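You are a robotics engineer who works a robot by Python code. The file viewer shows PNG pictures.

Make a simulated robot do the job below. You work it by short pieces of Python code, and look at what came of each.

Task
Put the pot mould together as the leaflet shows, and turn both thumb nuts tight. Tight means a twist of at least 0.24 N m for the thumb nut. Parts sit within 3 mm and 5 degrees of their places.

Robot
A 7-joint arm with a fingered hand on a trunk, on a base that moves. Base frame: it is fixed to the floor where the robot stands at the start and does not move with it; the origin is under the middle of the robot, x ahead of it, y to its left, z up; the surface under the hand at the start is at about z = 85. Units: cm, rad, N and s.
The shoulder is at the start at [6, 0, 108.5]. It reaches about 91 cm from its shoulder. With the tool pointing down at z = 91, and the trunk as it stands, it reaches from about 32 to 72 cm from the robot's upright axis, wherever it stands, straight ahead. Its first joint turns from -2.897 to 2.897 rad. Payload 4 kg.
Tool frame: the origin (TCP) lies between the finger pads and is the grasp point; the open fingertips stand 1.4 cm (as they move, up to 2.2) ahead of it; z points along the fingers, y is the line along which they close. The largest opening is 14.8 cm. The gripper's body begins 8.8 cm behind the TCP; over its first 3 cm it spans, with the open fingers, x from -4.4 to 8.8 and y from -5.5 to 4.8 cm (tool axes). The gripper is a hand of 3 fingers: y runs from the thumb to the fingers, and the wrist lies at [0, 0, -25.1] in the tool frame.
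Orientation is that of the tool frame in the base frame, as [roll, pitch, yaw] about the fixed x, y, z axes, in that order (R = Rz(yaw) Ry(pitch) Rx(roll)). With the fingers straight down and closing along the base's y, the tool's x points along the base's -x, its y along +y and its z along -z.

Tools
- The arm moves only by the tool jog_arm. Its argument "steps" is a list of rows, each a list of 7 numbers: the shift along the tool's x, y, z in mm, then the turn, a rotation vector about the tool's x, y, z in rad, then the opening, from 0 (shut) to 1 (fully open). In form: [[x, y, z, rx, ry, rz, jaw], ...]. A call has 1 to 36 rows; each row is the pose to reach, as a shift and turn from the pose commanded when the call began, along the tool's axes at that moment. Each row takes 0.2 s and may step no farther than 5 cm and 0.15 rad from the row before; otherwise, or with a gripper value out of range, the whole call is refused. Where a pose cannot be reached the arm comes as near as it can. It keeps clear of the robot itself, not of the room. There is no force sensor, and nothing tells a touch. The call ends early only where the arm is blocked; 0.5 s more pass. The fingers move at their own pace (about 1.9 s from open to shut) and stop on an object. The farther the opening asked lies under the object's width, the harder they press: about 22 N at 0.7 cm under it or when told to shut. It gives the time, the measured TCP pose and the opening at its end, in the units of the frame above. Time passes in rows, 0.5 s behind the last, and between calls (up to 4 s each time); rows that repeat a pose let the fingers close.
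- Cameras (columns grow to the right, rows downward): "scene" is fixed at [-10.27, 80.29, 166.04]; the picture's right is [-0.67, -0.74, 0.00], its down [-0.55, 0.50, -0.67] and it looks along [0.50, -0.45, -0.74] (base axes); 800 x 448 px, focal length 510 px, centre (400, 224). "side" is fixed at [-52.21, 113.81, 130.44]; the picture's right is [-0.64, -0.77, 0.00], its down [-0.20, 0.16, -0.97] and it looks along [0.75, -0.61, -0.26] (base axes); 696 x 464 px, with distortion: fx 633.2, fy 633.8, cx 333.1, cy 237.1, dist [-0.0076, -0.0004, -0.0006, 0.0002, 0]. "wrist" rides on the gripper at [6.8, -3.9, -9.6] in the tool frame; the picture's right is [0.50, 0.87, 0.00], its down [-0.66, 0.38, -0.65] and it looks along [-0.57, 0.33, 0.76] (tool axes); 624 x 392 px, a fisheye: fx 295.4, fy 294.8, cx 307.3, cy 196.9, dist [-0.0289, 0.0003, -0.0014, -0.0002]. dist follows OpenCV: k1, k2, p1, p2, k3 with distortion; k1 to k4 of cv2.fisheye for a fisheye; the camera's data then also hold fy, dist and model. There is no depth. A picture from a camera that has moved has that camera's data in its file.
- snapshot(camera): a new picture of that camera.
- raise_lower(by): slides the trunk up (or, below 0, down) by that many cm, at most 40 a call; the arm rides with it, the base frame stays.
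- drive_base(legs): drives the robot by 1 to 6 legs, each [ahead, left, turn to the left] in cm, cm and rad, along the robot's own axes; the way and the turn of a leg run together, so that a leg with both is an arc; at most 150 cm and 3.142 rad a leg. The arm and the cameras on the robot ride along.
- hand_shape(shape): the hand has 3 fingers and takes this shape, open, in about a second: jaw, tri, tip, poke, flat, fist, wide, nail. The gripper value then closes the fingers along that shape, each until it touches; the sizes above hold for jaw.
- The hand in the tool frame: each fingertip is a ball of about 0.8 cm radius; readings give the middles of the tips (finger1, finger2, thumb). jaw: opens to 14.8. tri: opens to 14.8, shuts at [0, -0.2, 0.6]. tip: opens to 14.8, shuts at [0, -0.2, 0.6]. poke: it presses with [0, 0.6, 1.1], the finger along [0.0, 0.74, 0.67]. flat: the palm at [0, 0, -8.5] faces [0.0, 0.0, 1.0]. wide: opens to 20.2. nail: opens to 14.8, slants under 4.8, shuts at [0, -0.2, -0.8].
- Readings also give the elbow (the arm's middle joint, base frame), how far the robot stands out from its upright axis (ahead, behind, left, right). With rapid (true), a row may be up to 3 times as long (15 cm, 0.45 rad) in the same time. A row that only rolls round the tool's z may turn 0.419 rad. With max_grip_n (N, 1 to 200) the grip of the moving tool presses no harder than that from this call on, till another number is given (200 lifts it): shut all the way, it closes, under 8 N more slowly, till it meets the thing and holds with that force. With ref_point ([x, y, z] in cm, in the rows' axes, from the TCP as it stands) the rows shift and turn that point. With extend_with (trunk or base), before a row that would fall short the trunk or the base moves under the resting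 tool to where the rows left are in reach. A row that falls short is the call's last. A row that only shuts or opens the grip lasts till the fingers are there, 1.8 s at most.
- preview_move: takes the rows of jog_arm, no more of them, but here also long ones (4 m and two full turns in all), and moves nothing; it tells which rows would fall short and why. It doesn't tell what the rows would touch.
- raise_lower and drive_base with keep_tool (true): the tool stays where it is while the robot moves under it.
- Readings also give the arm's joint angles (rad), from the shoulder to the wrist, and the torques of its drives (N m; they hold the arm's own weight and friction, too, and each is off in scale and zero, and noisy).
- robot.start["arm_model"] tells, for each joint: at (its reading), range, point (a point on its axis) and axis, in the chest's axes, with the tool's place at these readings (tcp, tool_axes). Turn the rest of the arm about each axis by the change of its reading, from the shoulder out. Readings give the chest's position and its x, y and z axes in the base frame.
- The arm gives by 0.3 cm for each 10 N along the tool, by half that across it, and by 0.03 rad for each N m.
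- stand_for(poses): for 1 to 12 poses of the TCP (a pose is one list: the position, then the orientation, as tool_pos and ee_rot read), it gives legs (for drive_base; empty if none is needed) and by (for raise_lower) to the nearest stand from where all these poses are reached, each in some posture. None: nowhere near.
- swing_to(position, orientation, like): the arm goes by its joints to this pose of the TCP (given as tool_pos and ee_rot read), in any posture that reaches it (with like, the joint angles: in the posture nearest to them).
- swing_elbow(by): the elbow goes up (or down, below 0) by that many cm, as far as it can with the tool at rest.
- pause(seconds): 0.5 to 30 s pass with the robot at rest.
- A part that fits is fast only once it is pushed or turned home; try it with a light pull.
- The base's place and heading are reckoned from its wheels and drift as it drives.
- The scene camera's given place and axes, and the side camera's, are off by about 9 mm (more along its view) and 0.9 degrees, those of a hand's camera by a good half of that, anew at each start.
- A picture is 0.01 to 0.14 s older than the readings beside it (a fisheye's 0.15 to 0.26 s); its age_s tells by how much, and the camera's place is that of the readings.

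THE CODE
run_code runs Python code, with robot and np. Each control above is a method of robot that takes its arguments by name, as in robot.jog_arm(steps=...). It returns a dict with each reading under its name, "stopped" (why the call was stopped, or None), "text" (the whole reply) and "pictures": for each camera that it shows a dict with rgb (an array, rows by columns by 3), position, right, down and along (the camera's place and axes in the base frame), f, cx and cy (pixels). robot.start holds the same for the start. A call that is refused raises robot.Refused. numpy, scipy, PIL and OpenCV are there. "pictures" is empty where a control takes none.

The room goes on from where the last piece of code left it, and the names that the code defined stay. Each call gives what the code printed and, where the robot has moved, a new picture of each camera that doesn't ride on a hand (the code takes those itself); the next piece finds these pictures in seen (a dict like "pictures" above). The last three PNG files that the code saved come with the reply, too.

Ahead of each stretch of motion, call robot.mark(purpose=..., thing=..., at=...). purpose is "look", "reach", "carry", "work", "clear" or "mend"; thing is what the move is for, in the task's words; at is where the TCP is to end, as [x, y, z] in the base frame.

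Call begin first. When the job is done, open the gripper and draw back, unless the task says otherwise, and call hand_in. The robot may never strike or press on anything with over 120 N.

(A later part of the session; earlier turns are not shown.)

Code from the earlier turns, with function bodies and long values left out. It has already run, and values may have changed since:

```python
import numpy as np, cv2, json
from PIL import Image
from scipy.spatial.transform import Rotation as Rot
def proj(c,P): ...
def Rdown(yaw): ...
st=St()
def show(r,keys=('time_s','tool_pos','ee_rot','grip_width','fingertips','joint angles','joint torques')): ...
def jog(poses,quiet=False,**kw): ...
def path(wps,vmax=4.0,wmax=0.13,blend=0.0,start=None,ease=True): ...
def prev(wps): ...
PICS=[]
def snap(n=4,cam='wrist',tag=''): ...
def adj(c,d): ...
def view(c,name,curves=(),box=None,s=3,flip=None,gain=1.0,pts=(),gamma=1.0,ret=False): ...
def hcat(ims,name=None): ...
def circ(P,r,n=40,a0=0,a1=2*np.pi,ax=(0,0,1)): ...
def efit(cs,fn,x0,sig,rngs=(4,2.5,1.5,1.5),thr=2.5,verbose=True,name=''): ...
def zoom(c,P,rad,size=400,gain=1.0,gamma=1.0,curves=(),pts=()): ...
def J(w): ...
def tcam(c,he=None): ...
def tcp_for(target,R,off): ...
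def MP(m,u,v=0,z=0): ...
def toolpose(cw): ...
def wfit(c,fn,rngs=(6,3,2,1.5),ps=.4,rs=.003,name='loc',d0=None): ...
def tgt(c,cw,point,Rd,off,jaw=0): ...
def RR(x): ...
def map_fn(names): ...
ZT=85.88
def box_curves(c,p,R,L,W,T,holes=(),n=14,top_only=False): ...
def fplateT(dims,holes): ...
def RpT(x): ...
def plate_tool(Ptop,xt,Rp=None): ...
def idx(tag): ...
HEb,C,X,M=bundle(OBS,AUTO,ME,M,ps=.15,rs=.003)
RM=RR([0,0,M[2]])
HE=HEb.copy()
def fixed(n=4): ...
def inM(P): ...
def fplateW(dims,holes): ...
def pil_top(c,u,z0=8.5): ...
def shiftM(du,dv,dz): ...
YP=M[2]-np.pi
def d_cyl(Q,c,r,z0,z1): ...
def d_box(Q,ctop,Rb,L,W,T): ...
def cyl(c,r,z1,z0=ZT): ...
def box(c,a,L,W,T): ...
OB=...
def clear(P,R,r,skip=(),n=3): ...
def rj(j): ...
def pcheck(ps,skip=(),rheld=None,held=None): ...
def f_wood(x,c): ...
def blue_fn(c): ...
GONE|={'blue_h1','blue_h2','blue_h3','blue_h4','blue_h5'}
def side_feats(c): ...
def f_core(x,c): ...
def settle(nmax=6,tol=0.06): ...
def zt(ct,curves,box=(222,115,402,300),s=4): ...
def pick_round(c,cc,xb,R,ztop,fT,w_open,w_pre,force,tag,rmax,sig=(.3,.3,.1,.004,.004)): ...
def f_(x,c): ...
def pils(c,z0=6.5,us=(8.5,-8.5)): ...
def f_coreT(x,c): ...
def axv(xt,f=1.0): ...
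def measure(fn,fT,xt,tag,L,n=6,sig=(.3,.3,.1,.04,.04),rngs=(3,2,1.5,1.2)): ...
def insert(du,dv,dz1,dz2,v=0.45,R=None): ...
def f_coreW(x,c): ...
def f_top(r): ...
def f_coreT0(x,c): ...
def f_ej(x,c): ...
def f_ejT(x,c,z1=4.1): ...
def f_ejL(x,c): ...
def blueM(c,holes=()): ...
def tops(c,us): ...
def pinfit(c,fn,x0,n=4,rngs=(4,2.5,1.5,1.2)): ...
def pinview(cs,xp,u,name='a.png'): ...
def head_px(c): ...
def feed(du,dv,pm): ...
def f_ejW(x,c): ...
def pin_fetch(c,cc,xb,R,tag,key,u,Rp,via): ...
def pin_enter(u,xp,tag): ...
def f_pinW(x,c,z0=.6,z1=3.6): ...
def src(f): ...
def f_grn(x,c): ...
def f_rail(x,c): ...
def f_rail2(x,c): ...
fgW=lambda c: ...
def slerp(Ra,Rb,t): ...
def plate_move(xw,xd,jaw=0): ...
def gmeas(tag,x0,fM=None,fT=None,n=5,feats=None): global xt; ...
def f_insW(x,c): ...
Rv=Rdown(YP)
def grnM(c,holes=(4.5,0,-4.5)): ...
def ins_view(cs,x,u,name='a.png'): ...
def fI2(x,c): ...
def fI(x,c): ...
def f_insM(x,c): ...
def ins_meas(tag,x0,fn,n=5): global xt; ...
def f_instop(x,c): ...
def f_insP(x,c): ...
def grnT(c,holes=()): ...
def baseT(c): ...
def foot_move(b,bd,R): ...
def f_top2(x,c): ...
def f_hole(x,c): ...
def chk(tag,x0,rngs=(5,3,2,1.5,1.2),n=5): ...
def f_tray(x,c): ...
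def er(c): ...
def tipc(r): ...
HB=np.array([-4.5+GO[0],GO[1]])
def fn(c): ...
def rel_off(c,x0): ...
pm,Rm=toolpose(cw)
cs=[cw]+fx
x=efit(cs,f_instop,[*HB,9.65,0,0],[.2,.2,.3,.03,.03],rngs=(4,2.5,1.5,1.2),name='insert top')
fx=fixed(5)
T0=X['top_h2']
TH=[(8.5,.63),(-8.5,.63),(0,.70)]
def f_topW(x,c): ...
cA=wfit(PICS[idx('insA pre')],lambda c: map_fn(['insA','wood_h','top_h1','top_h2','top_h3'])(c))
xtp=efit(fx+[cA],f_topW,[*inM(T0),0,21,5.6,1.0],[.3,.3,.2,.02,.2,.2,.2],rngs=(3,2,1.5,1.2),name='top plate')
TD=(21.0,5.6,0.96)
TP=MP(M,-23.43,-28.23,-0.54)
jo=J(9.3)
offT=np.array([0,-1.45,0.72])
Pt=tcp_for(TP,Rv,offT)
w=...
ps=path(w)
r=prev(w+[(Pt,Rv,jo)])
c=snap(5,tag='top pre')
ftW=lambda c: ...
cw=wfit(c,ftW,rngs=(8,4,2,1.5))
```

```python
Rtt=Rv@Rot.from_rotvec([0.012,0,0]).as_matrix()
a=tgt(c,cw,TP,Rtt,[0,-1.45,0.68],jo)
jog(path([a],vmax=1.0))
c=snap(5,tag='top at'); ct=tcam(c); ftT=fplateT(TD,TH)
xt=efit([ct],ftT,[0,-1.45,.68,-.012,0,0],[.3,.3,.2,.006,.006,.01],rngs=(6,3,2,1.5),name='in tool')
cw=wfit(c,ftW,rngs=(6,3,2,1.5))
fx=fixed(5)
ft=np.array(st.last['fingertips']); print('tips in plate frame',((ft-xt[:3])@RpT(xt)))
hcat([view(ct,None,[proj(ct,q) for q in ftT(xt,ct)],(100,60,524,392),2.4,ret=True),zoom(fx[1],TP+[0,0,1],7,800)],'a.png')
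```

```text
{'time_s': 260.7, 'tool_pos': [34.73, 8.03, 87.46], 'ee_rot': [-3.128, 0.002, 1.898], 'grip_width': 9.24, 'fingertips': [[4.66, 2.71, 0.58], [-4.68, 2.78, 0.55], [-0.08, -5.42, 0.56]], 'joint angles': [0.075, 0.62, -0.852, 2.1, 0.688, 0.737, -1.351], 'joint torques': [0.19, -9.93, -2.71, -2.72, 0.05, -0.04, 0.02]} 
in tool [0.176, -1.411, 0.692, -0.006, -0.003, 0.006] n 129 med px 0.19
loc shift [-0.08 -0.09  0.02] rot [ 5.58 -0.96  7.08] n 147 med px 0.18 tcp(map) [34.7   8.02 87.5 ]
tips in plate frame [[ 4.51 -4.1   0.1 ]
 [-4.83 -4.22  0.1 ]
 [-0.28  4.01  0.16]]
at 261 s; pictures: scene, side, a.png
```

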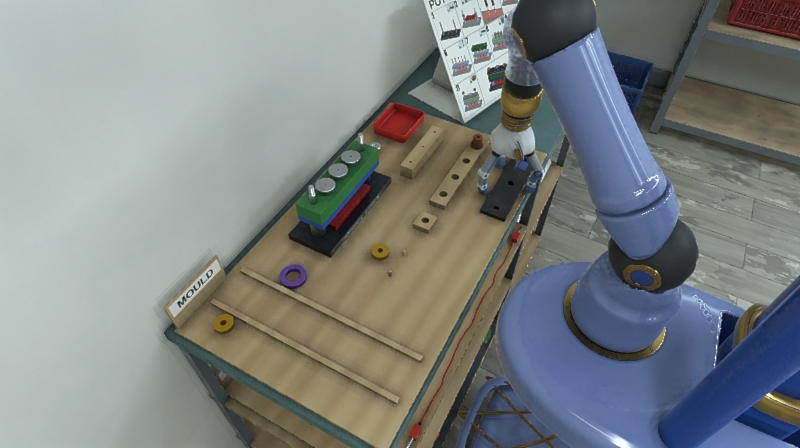

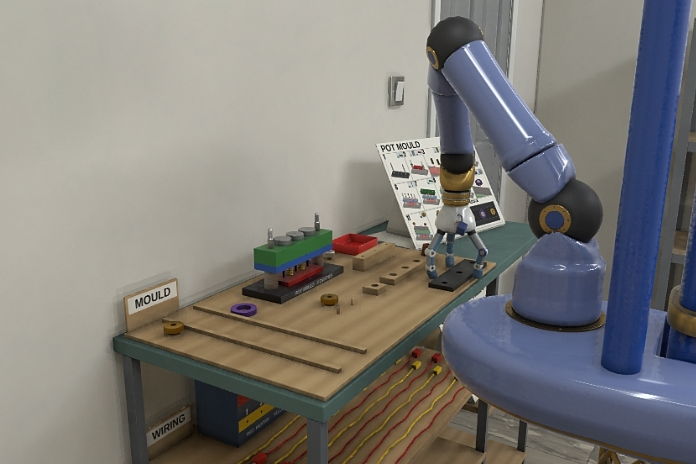

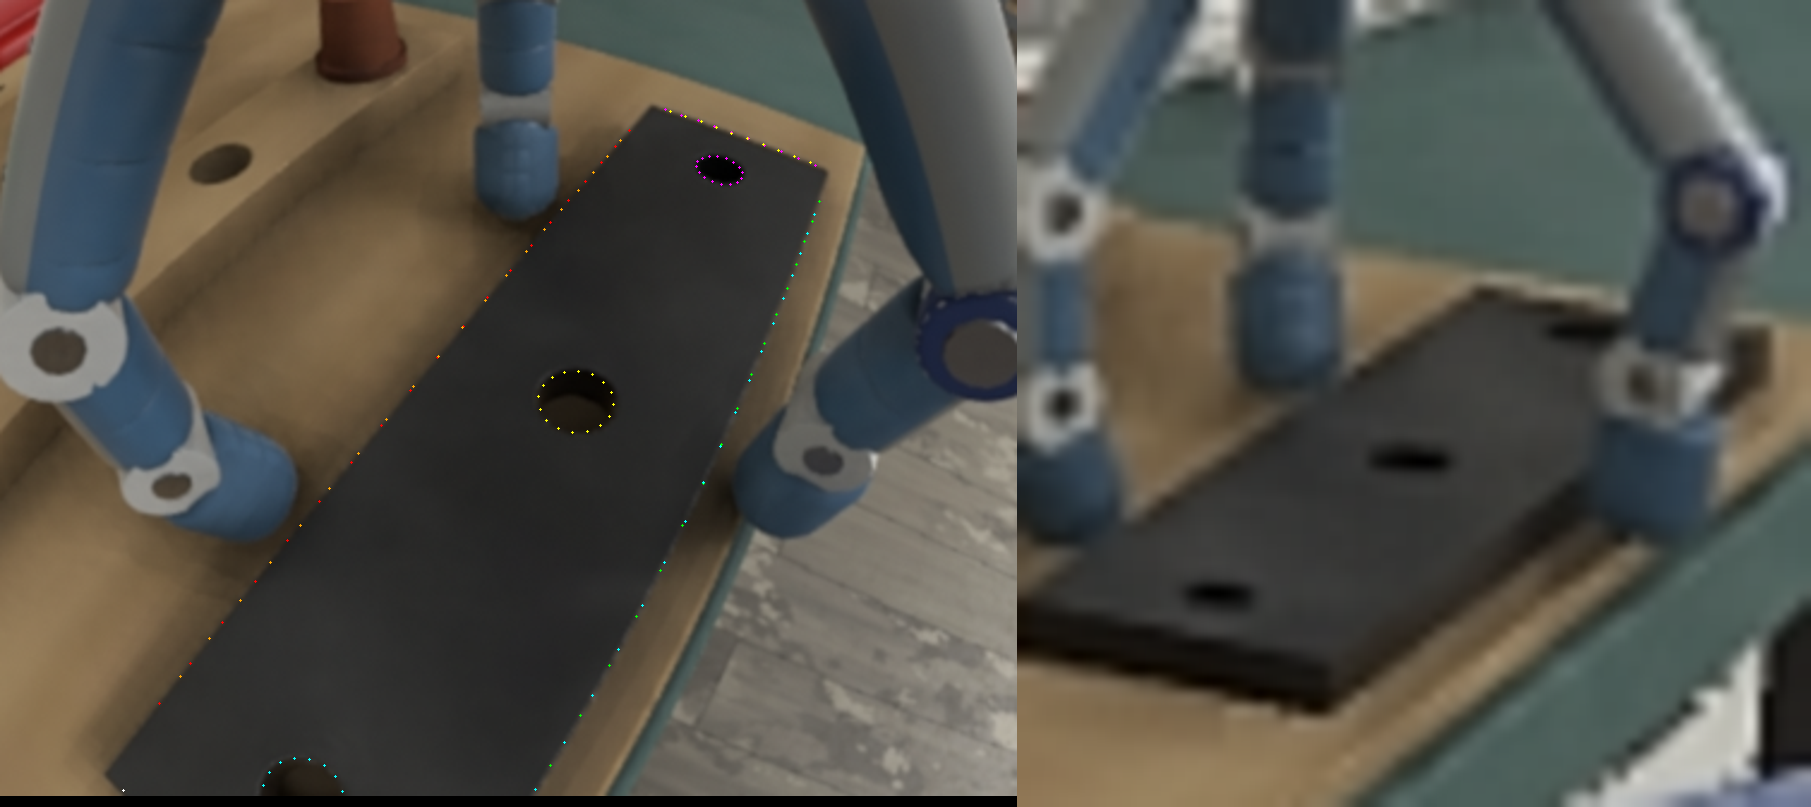

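```python
P1=st.p+st.R@np.array([0.17,0,0.05]); P2=P1+[0,0,-0.17]; R2=st.R@Rot.from_rotvec([0.008,0,0.005]).as_matrix()
r=jog([(P1,st.R,J(8.5)),(P1,st.R,J(8.4)),(P2,R2,J(8.2)),(P2,R2,0),(P2,R2,0)],max_grip_n=17); settle()
c=snap(5,tag='top grip'); ct=tcam(c)
xt=efit([ct],ftT,[0,-1.5,.5,-.014,0,0],[.3,.3,.2,.02,.01,.02],rngs=(6,3,2,1.5),name='in tool')
ft=np.array(st.last['fingertips']); print('tips in plate frame',((ft-xt[:3])@RpT(xt)))
fx=fixed(4)
hcat([view(ct,None,[proj(ct,q) for q in ftT(xt,ct)],(100,60,524,392),2.4,ret=True),zoom(fx[1],TP+[0,0,1],7,800)],'a.png')
```

```text
{'time_s': 263.8, 'tool_pos': [34.71, 8.17, 87.34], 'ee_rot': [-3.128, 0.005, 1.892], 'grip_width': 8.15, 'fingertips': [[4.82, 2.58, 0.5], [-4.1, 2.39, 0.63], [0.0, -4.7, 0.6]], 'joint angles': [0.066, 0.62, -0.853, 2.101, 0.688, 0.735, -1.34], 'joint torques': [-0.22, -8.88, -2.63, -2.05, -0.09, 0.1, 0.17]} 
{'time_s': 265.8, 'grip_width': 6.69, 'fingertips': [[3.09, 2.04, 0.45], [-2.69, 2.02, 0.42], [0.0, -4.55, 0.6]], 'joint torques': [0.57, -9.14, -3.58, -1.48, -0.47, 0.22, 0.02]} 
in tool [0.086, -1.231, 0.567, -0.012, -0.003, 0.015] n 127 med px 0.20
tips in plate frame [[ 3.05 -3.23  0.09]
 [-2.73 -3.29  0.1 ]
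 [-0.13  3.32  0.01]]
at 266 s; pictures: scene, side, a.png
```

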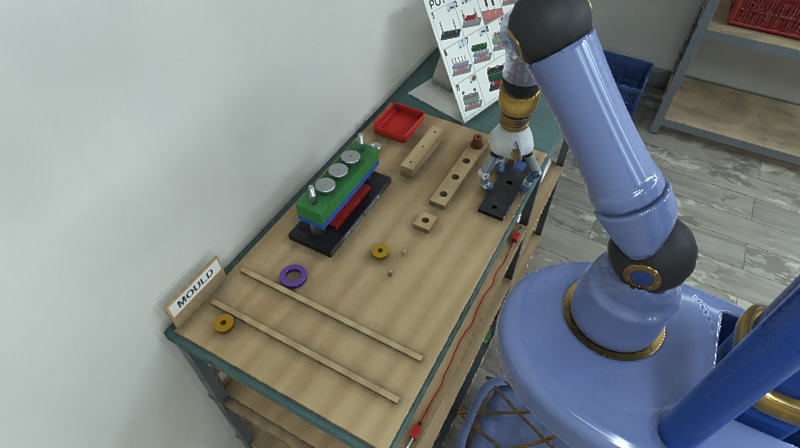

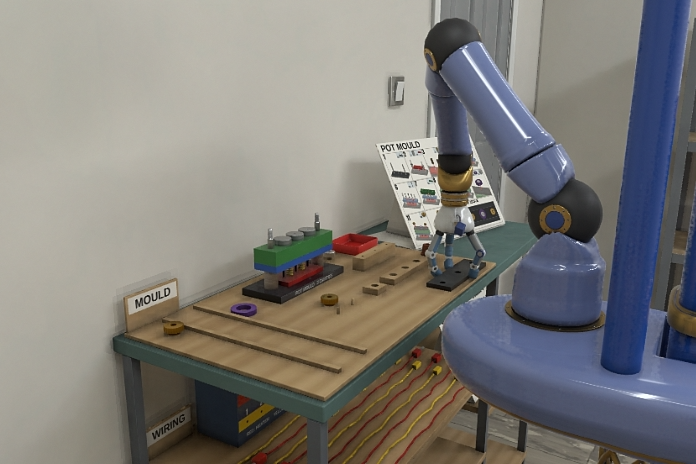

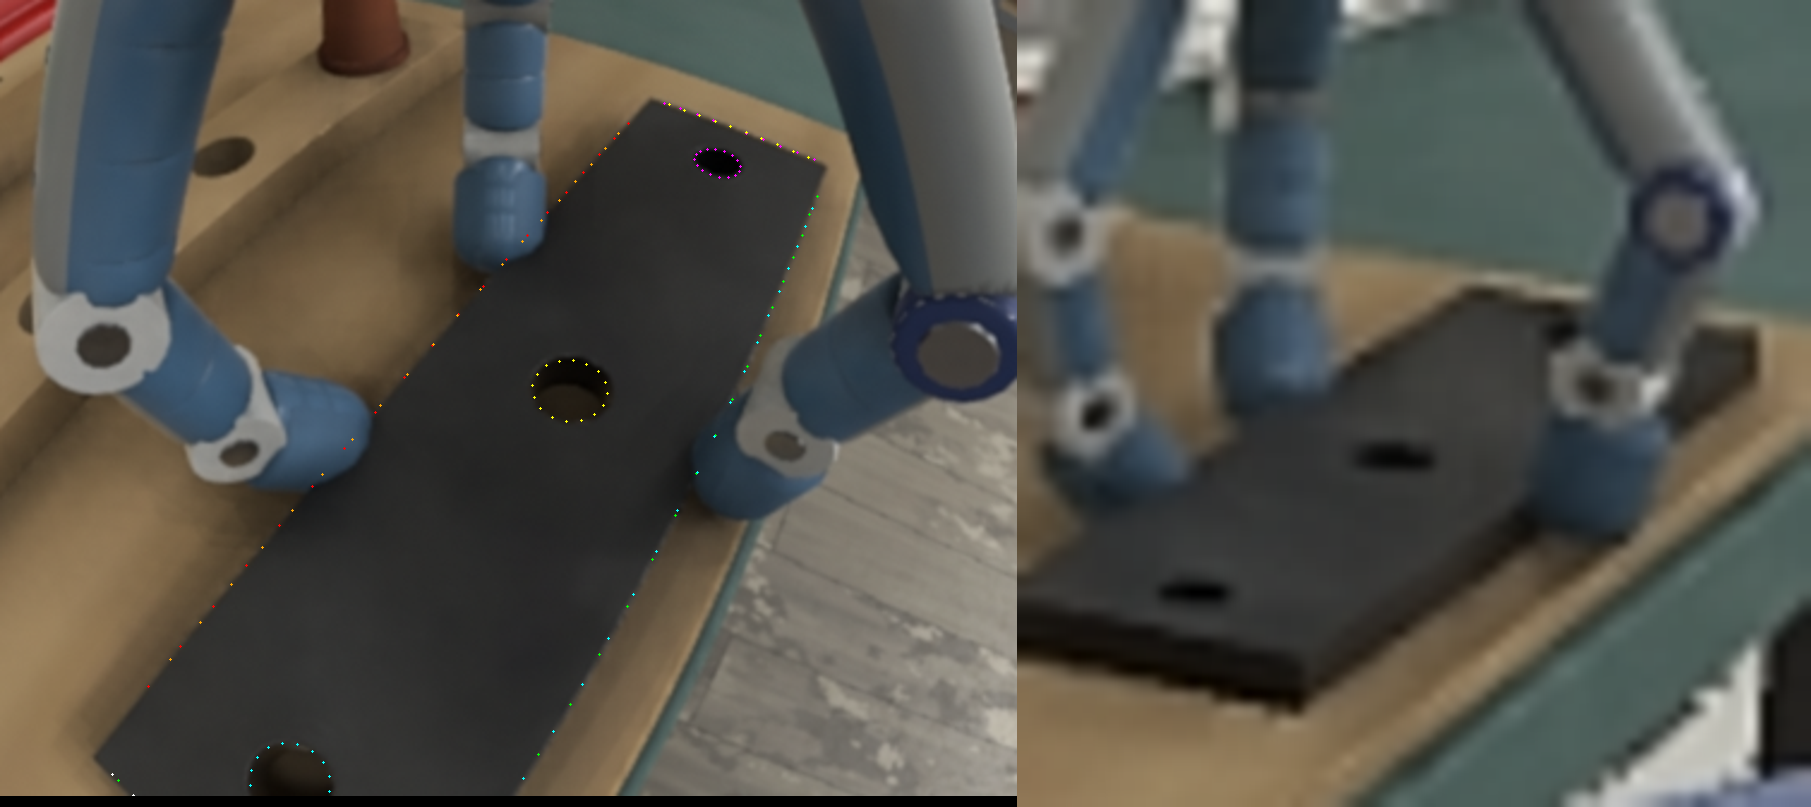

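```python
robot.mark(purpose='carry',thing='top plate',at=MP(M,0,1.5,11.2).tolist())
jog(path([(st.p+[0,0,1.7],st.R,0)],vmax=0.4))
c=snap(5,tag='top lift'); ct=tcam(c)
xt=efit([ct],ftT,xt,[.4,.4,.3,.03,.02,.03],rngs=(10,6,3,2,1.5),name='in tool')
ft=np.array(st.last['fingertips']); print('tips in plate frame',((ft-xt[:3])@RpT(xt)))
fx=fixed(4)
hcat([view(ct,None,[proj(ct,q) for q in ftT(xt,ct)],(100,60,524,392),2.4,ret=True),zoom(fx[1],TP+[0,0,2],9,800)],'a.png')
```

```text
{'time_s': 267.5, 'tool_pos': [34.63, 8.08, 88.88], 'ee_rot': [-3.117, 0.004, 1.891], 'grip_width': 5.46, 'fingertips': [[2.01, 1.83, 0.23], [-1.58, 1.89, 0.22], [-0.03, -3.91, 0.53]], 'joint angles': [0.038, 0.595, -0.89, 2.089, 0.639, 0.775, -1.3], 'joint torques': [0.28, -11.2, -4.18, -4.9, -0.09, 0.18, 0.08]} 
in tool [-0.072, -1.446, 0.443, 0.128, 0.034, -0.004] n 65 med px 0.31
tips in plate frame [[ 2.08 -3.23  0.56]
 [-1.51 -3.27  0.7 ]
 [ 0.04  2.43 -0.4 ]]
at 267 s; pictures: scene, side, a.png
```

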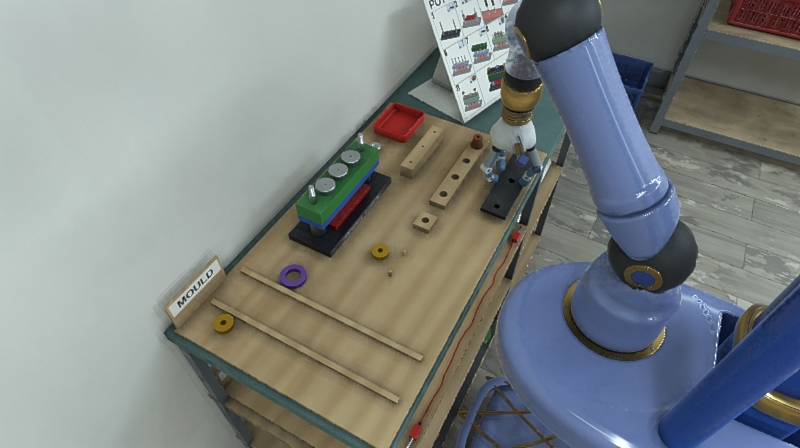

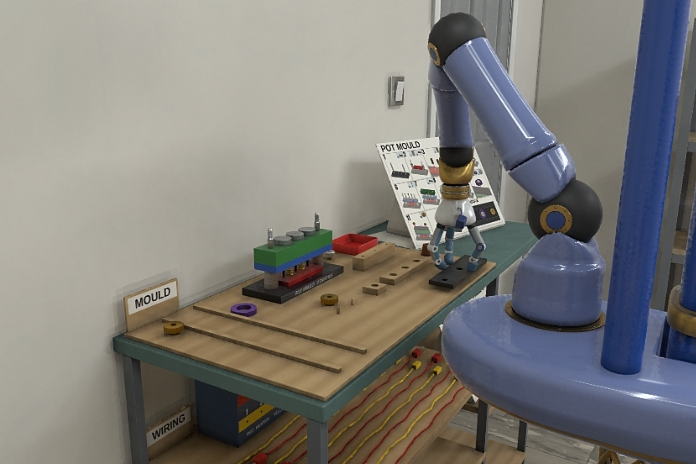

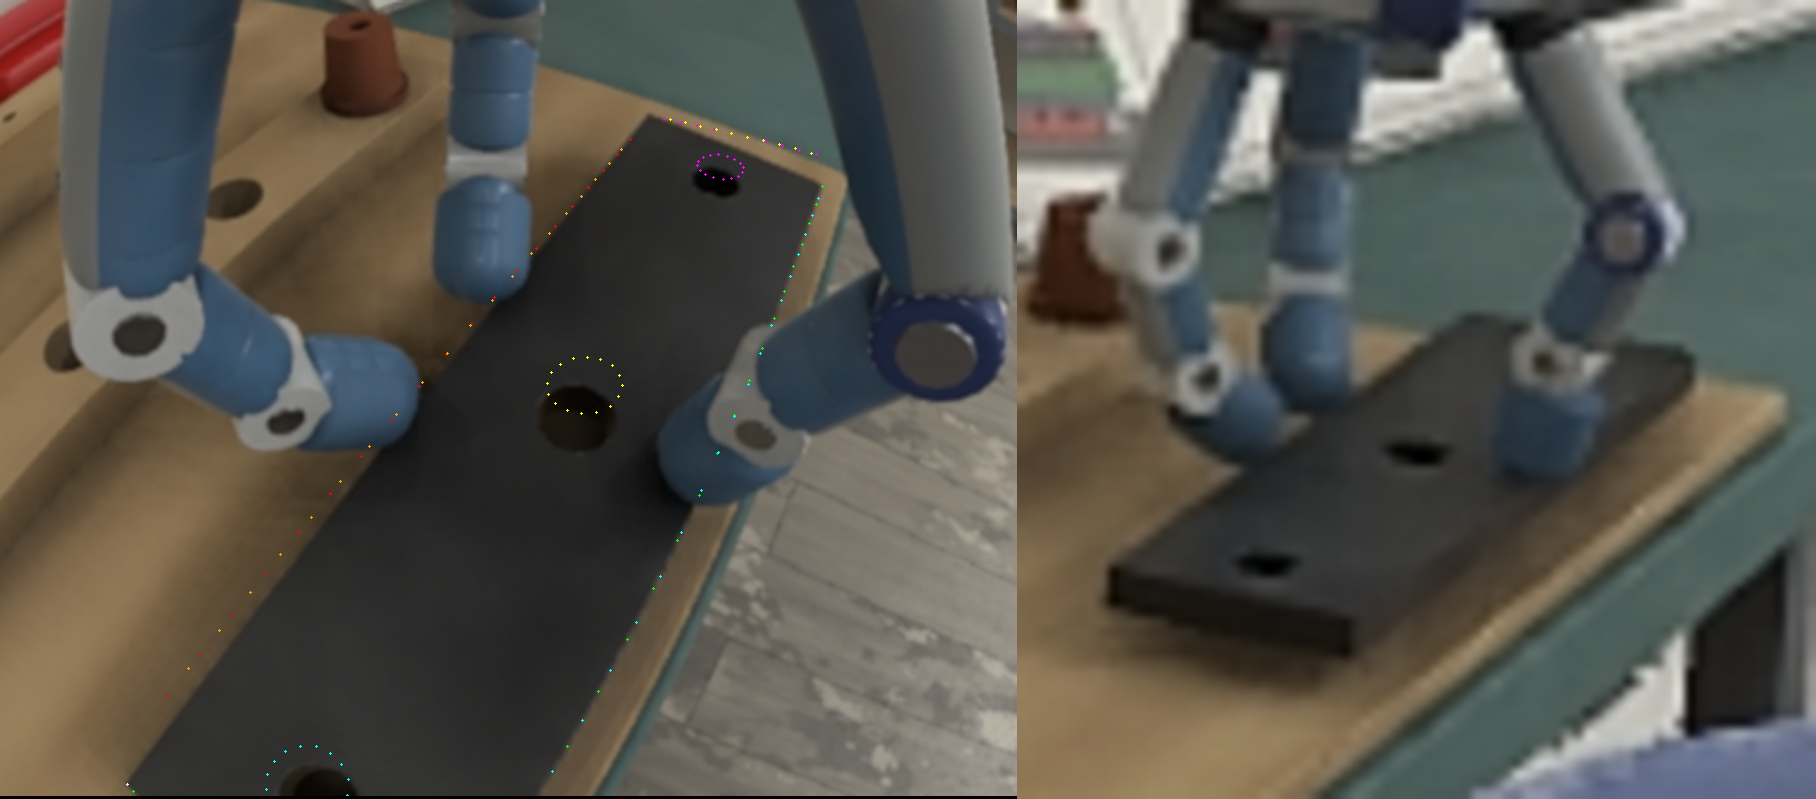

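```python
ftM=fplateW(TD,TH)
best=None
cwm=wfit(c,lambda c:[circ(X['pot'],.35,12)]+[circ(np.r_[X[k][:2],87.27],.78,16) for k in('core2','core3')],rngs=(5,3,2))
for rx in(0.05,0.12,0.2):
  for z0 in(0.0,0.4):
    x=efit(fx+[cwm],ftM,[-23.45,-28.3,z0,rx,0,0],[.5,.5,.5,.1,.03,.03],rngs=(6,4,2.5,1.5),name=str((rx,z0)))
```

```text
loc shift [ 0.35  0.08 -0.28] rot [-0.97 -0.03  0.33] n 37 med px 0.66 tcp(map) [35.02  8.09 88.63]
(0.05, 0.0) [-23.401, -28.16, 0.197, -0.032, 0.008, 0.016] n 387 med px 0.33
(0.05, 0.4) [-23.453, -28.127, 0.162, -0.032, 0.008, 0.014] n 398 med px 0.35
(0.12, 0.0) [-23.386, -28.173, 0.206, -0.033, 0.008, 0.017] n 383 med px 0.32
(0.12, 0.4) [-23.402, -28.16, 0.196, -0.033, 0.008, 0.016] n 387 med px 0.33
(0.2, 0.0) [-23.4, -28.161, 0.197, -0.032, 0.008, 0.017] n 386 med px 0.33
(0.2, 0.4) [-23.383, -28.179, 0.209, -0.032, 0.008, 0.017] n 383 med px 0.32
at 267 s; pictures: none, as the robot has not moved
```

```python
c0=adj(c,HE)
x=efit(fx,ftM,x,[.5,.5,.5,.1,.03,.03],rngs=(2.5,1.5,1.2),name='fixed')
pm,Rm=toolpose(c0); Rp_=RM@Rot.from_rotvec(x[3:6]).as_matrix()
x0=np.r_[Rm.T@(MP(M,*x[:3])-pm),Rot.from_matrix(Rm.T@Rp_@np.diag([1.,-1,-1])).as_rotvec()]; print(x0)
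xt=efit([ct],ftT,x0,[.4,.4,.3,.03,.02,.03],rngs=(6,3,2,1.5),name='in tool')
print('tips in plate frame',((ft-xt[:3])@RpT(xt)))
hcat([view(ct,None,[proj(ct,q) for q in ftT(xt,ct)],(100,60,524,392),2.0,ret=True),zoom(fx[1],TP+[0,0,2],9,660,curves=ftM(x,fx[1]))],'a.png')
hcat([zoom(fx[1],TP+[0,0,1.5],4.5,900,gamma=.6),zoom(fx[0],TP+[0,0,1.5],6,900,gamma=.6)],'b.png')
```

```text
fixed [-23.331, -28.334, 0.312, -0.021, 0.017, -0.005] n 301 med px 0.16
[ 0.26 -1.47  1.27 -0.04 -0.01 -0.  ]
in tool [0.179, -1.447, 1.277, -0.042, -0.017, -0.001] n 119 med px 0.16
tips in plate frame [[ 1.81 -3.32  0.94]
 [-1.78 -3.38  0.89]
 [-0.22  2.43  0.85]]
at 267 s; pictures: a.png, b.png
```

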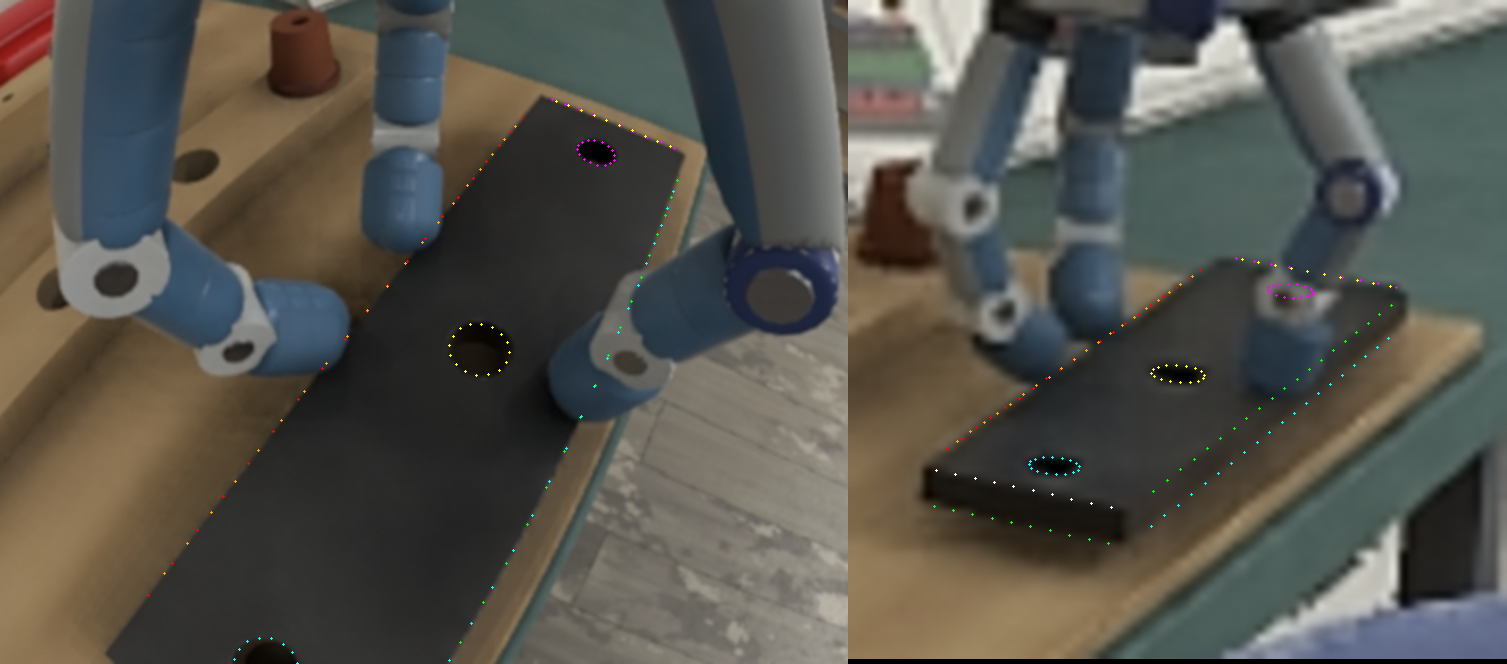

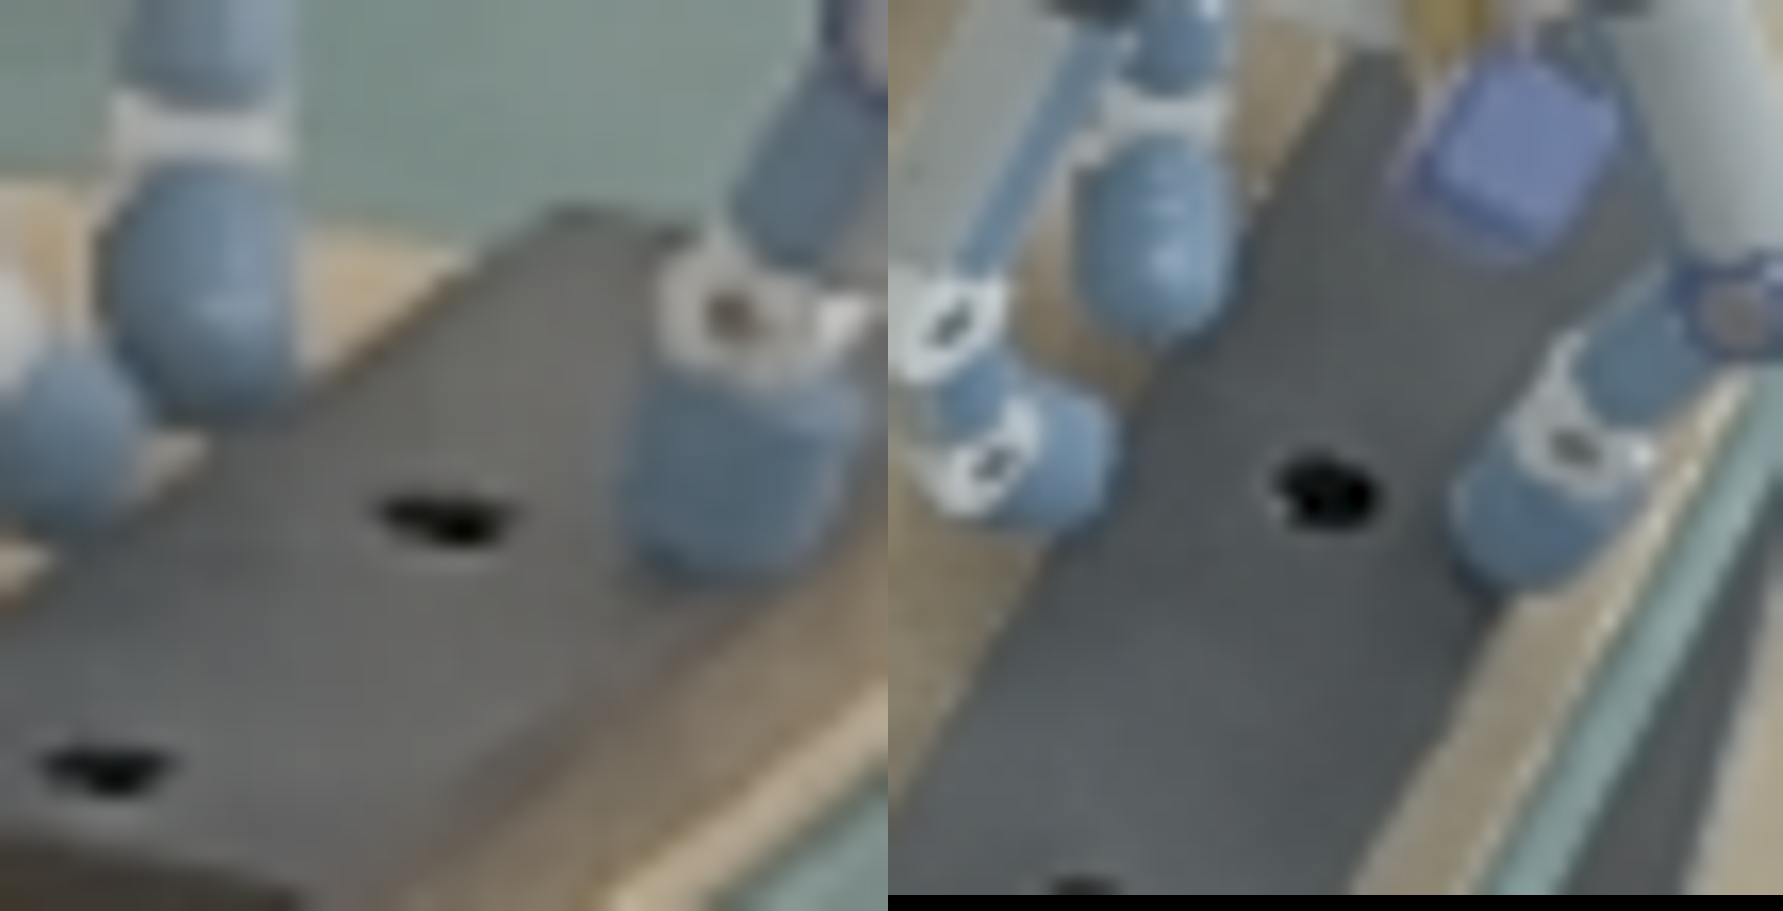

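```python
xt0=xt.copy()
r=robot.pause(seconds=1.5); st.last=r; show(r)
c=snap(6,tag='top hold'); ct=tcam(c)
xt=efit([ct],ftT,xt0,[.4,.4,.3,.03,.02,.03],rngs=(6,3,2,1.5),name='in tool')
print(xt-xt0)
ft=np.array(st.last['fingertips']); print('tips in plate frame',((ft-xt[:3])@RpT(xt)))
d=np.abs(c['rgb']-PICS[idx('top lift')]['rgb']).mean(2)
hcat([view(ct,None,[proj(ct,q) for q in ftT(xt,ct)],(100,60,524,392),2.0,ret=True),Image.fromarray(np.clip(d[::-1,::-1]*8,0,255).astype(np.uint8)).convert('RGB').crop((100,60,524,392)).resize((848,664))],'a.png')
```

```text
{'time_s': 269.0, 'tool_pos': [34.63, 8.09, 88.87], 'ee_rot': [-3.115, 0.002, 1.89], 'grip_width': 5.46, 'fingertips': [[2.01, 1.83, 0.23], [-1.58, 1.89, 0.22], [-0.03, -3.91, 0.53]], 'joint angles': [0.038, 0.595, -0.89, 2.089, 0.639, 0.775, -1.3], 'joint torques': [0.06, -11.26, -4.15, -4.6, -0.04, 0.09, 0.03]} 
in tool [0.188, -1.442, 1.288, -0.041, -0.02, -0.0] n 120 med px 0.14
[ 0.01  0.01  0.01  0.   -0.    0.  ]
tips in plate frame [[ 1.8  -3.31  0.96]
 [-1.79 -3.37  0.9 ]
 [-0.23  2.44  0.85]]
at 269 s; pictures: scene, side, a.png
```

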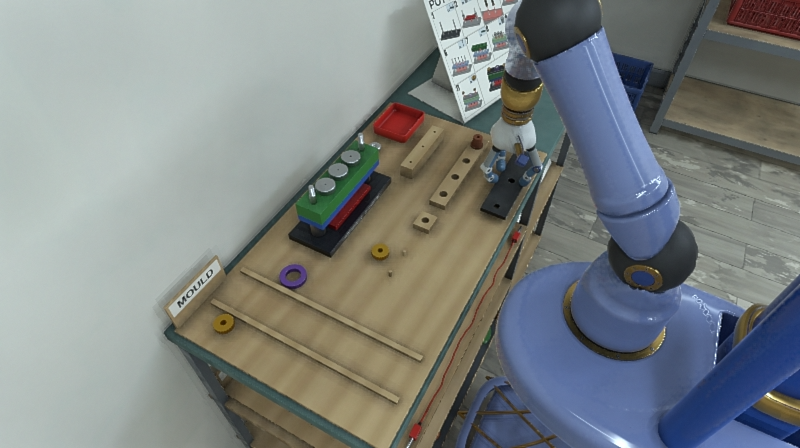

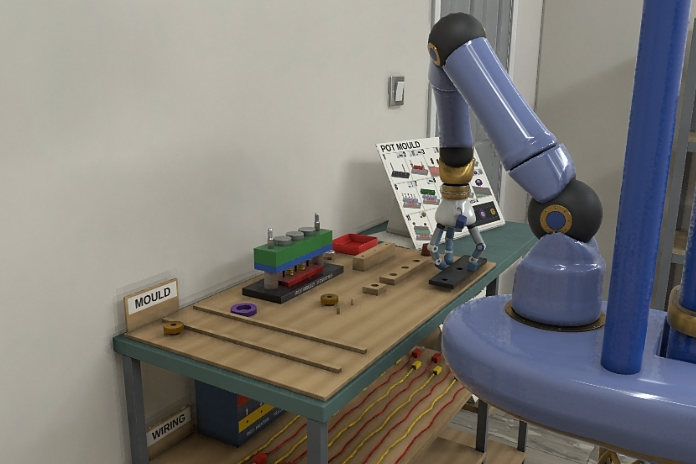

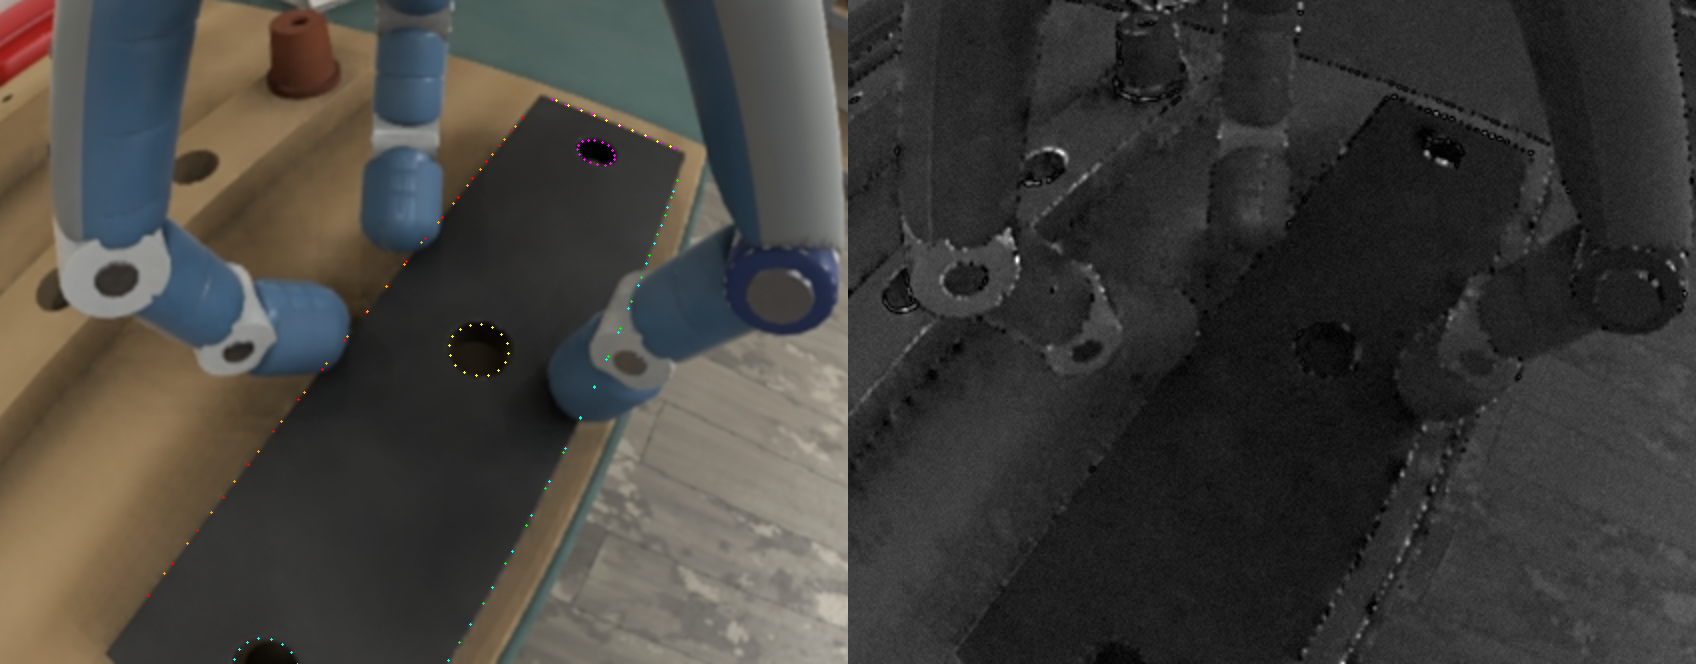

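```python
print(dict(zip(OB['crack'].__code__.co_freevars,[x.cell_contents for x in OB['crack'].__closure__])), inM(X['core1']),inM(X['core3']),inM(X['pot']),inM(X['wood_h']))
OB.pop('top',None); GONE|={'top_h1','top_h2','top_h3'}
P1,R1=plate_tool(MP(M,-17,-16.9,1.75),xt)
w=[(np.r_[st.p[:2],P1[2]-.2],slerp(st.R,R1,.5),0),(P1,R1,0)]
ps=path([w[0]],vmax=0.45,ease=False)+path([w[1]],vmax=1.3,start=w[0])
pp=np.array([xt[:3]+RpT(xt)@[a,b,-z] for a in np.linspace(-10.5,10.5,29) for b in(-2.8,-1.4,0,1.4,2.8) for z in(0,1)])
print(len(ps)); pcheck(ps,rheld=3.9,held=(pp,0))
```

```text
{'L': 24.5, 'T': 1.4, 'W': 3.9, 'a': np.float64(1.8982267715637793), 'c': [np.float64(43.47391876096527), np.float64(12.717051192864218), 87.3]} [-12.98 -16.99   2.5 ] [-24.98 -16.99   2.5 ] [-31.01 -17.     2.39] [ -4.48 -16.99  -0.12]
15
clearance [(0.48, 'pot'), (0.59, 'board'), (0.68, 'crack'), (0.87, 'woodb'), (4.02, 'erack')]
at 269 s; pictures: none, as the robot has not moved
```

```python
P1,R1=plate_tool(MP(M,-15.5,-17.0,1.75),xt)
Pm=plate_tool(MP(M,-18.5,-24,1.7),xt)[0]
w=[(np.r_[st.p[:2],P1[2]-.3]+shiftM(.4,.2,0),slerp(st.R,R1,.5),0),(Pm,R1,0),(P1,R1,0)]
ps=path([w[0]],vmax=0.45,ease=False)+path(w[1:],vmax=1.4,start=w[0])
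print(len(ps)); pcheck(ps,rheld=3.9,held=(pp,0))
xt0=xt.copy()
jog(ps)
c=snap(6,tag='top rack'); ct=tcam(c)
xt=efit([ct],ftT,xt0,[.4,.4,.3,.03,.02,.03],rngs=(6,3,2,1.5),name='in tool')
print((xt-xt0)*100)
ft=np.array(st.last['fingertips']); print('tips in plate frame',((ft-xt[:3])@RpT(xt)))
hcat([view(ct,None,[proj(ct,q) for q in ftT(xt,ct)],(100,60,524,392),2.5,ret=True)],'a.png')
```

```text
14
clearance [(0.57, 'board'), (0.77, 'crack'), (0.84, 'woodb'), (2.3, 'pot'), (4.1, 'erack')]
{'time_s': 272.2, 'tool_pos': [42.68, 19.09, 90.17], 'ee_rot': [-3.096, -0.018, 1.897], 'grip_width': 5.44, 'fingertips': [[2.01, 1.83, 0.23], [-1.58, 1.89, 0.22], [-0.03, -3.91, 0.53]], 'joint angles': [-0.182, 0.686, -0.857, 1.862, 0.621, 0.944, -0.953], 'joint torques': [0.34, -13.09, -4.55, -5.11, 0.0, 0.21, 0.02]} 
in tool [0.12, -1.427, 1.288, -0.04, -0.018, -0.0] n 120 med px 0.16
[-6.75  1.45  0.02  0.04  0.18  0.02]
tips in plate frame [[ 1.87 -3.3   0.96]
 [-1.72 -3.36  0.9 ]
 [-0.16  2.45  0.85]]
at 272 s; pictures: scene, side, a.png
```

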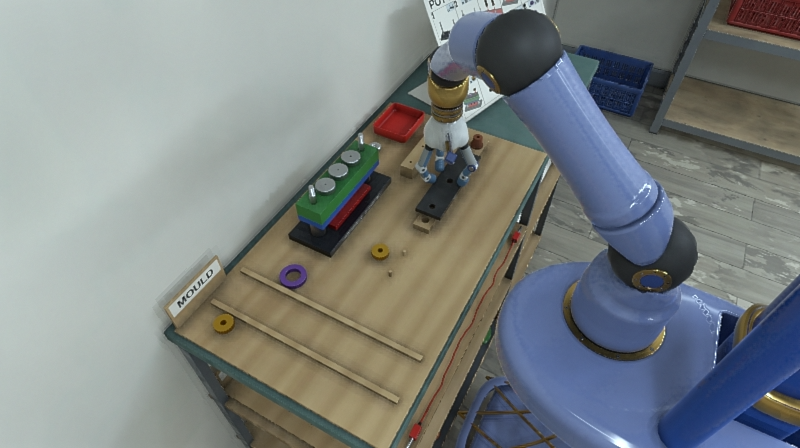

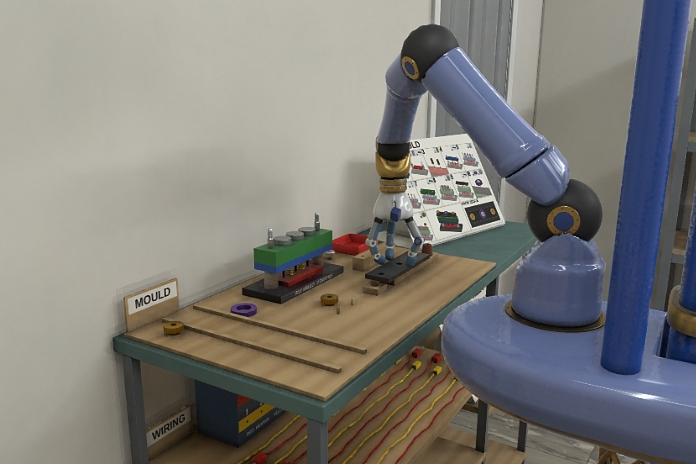

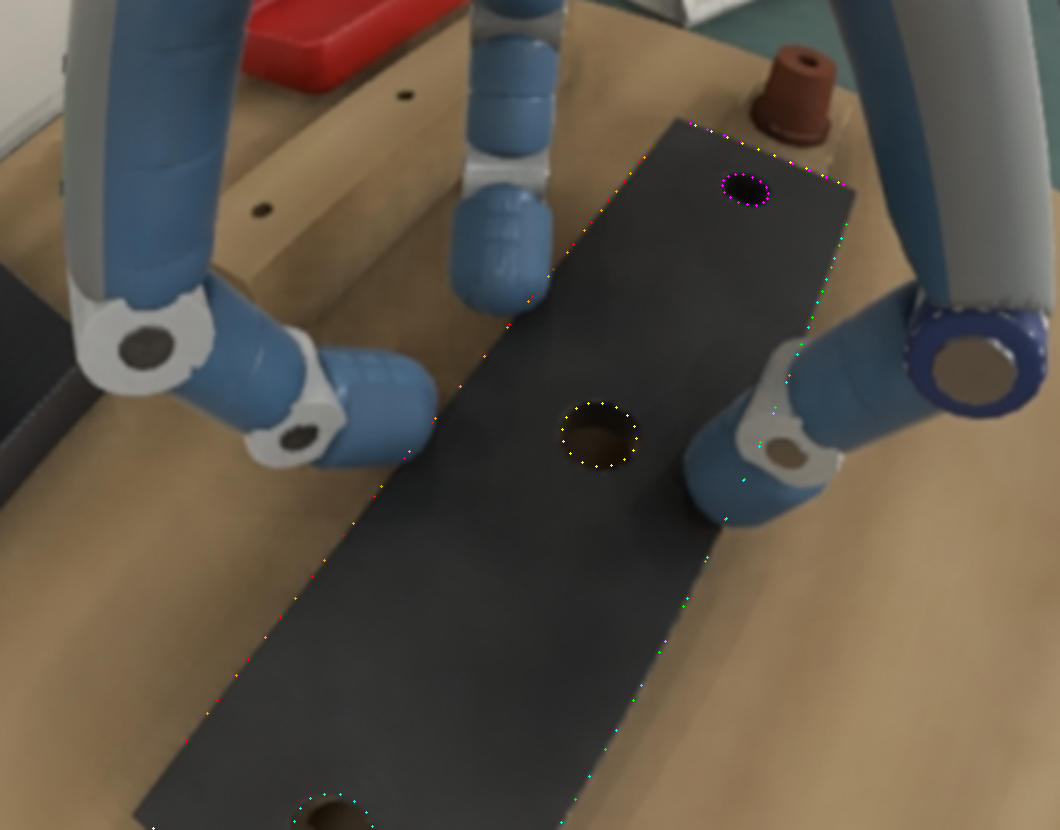

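```python
Ph,Rh=plate_tool(MP(M,0.0,0.05,14.5),xt)
w=[(plate_tool(MP(M,-9,-13.5,9),xt)[0],Rh,0),(plate_tool(MP(M,-2.5,-6.5,14.6),xt)[0],Rh,0),(Ph+shiftM(0,-1.5,.3),Rh,0),(Ph,Rh,0)]
ps=path(w,vmax=1.9); 
ps=[(st.p+(ps[0][0]-st.p)*.4,ps[0][1],0)]+ps
print(len(ps)); pcheck(ps,rheld=3.9,held=(pp,0))
jog(ps)
ftM=fplateW((21.01,5.59,0.93),TH)
nearfeat=lambda c: map_fn(['wood_h','nutA'])(c)+[circ(MP(M,u,-16.99,-.09),.78,16) for u in(-12.98,-18.98,-24.98)]
c,cw,fx,xw,xw2=gmeas('top over',[0,0,14.5,0,0,0],ftM,ftT,feats=nearfeat)
hcat([zoom(q,MP(M,0,0,12),14,900,curves=ftM(xw,q)+pil_top(q,8.5,9)+pil_top(q,-8.5,9)) for q in fx],'b.png')
hcat([view(cw,None,[proj(cw,q) for q in [circ(MP(M,8.5,0,12.6),.47)]+nearfeat(cw)],(0,0,624,392),2.4,ret=True)],'a.png')
```

```text
18
clearance [(0.89, 'crack'), (0.89, 'pilL'), (0.92, 'pilR'), (0.95, 'woodb'), (2.31, 'board')]
{'time_s': 276.2, 'tool_pos': [53.92, 39.38, 102.97], 'ee_rot': [-3.096, -0.018, 1.896], 'grip_width': 5.38, 'fingertips': [[1.87, 1.81, 0.15], [-1.58, 1.89, 0.22], [-0.03, -3.91, 0.53]], 'joint angles': [-0.311, 0.859, -0.84, 1.045, 0.604, 1.51, -0.372], 'joint torques': [-0.31, -18.5, -4.8, -5.96, 0.03, 0.13, 0.01]} 
in tool [0.112, -1.458, 1.246, -0.041, -0.016, -0.001] n 113 med px 0.14
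fixed: plate in mould [0.181, -0.056, 14.453, -0.002, -0.0, 0.004] n 323 med px 0.13
loc shift [ 0.11 -0.01  0.12] rot [ 0.67 -0.15  1.92] n 56 med px 0.27 tcp(map) [ 53.9   39.51 103.07]
wrist: plate in mould [ 0.17 -0.02 14.54] [ 5.77 -2.31  4.22]
at 276 s; pictures: scene, side, b.png, a.png
```

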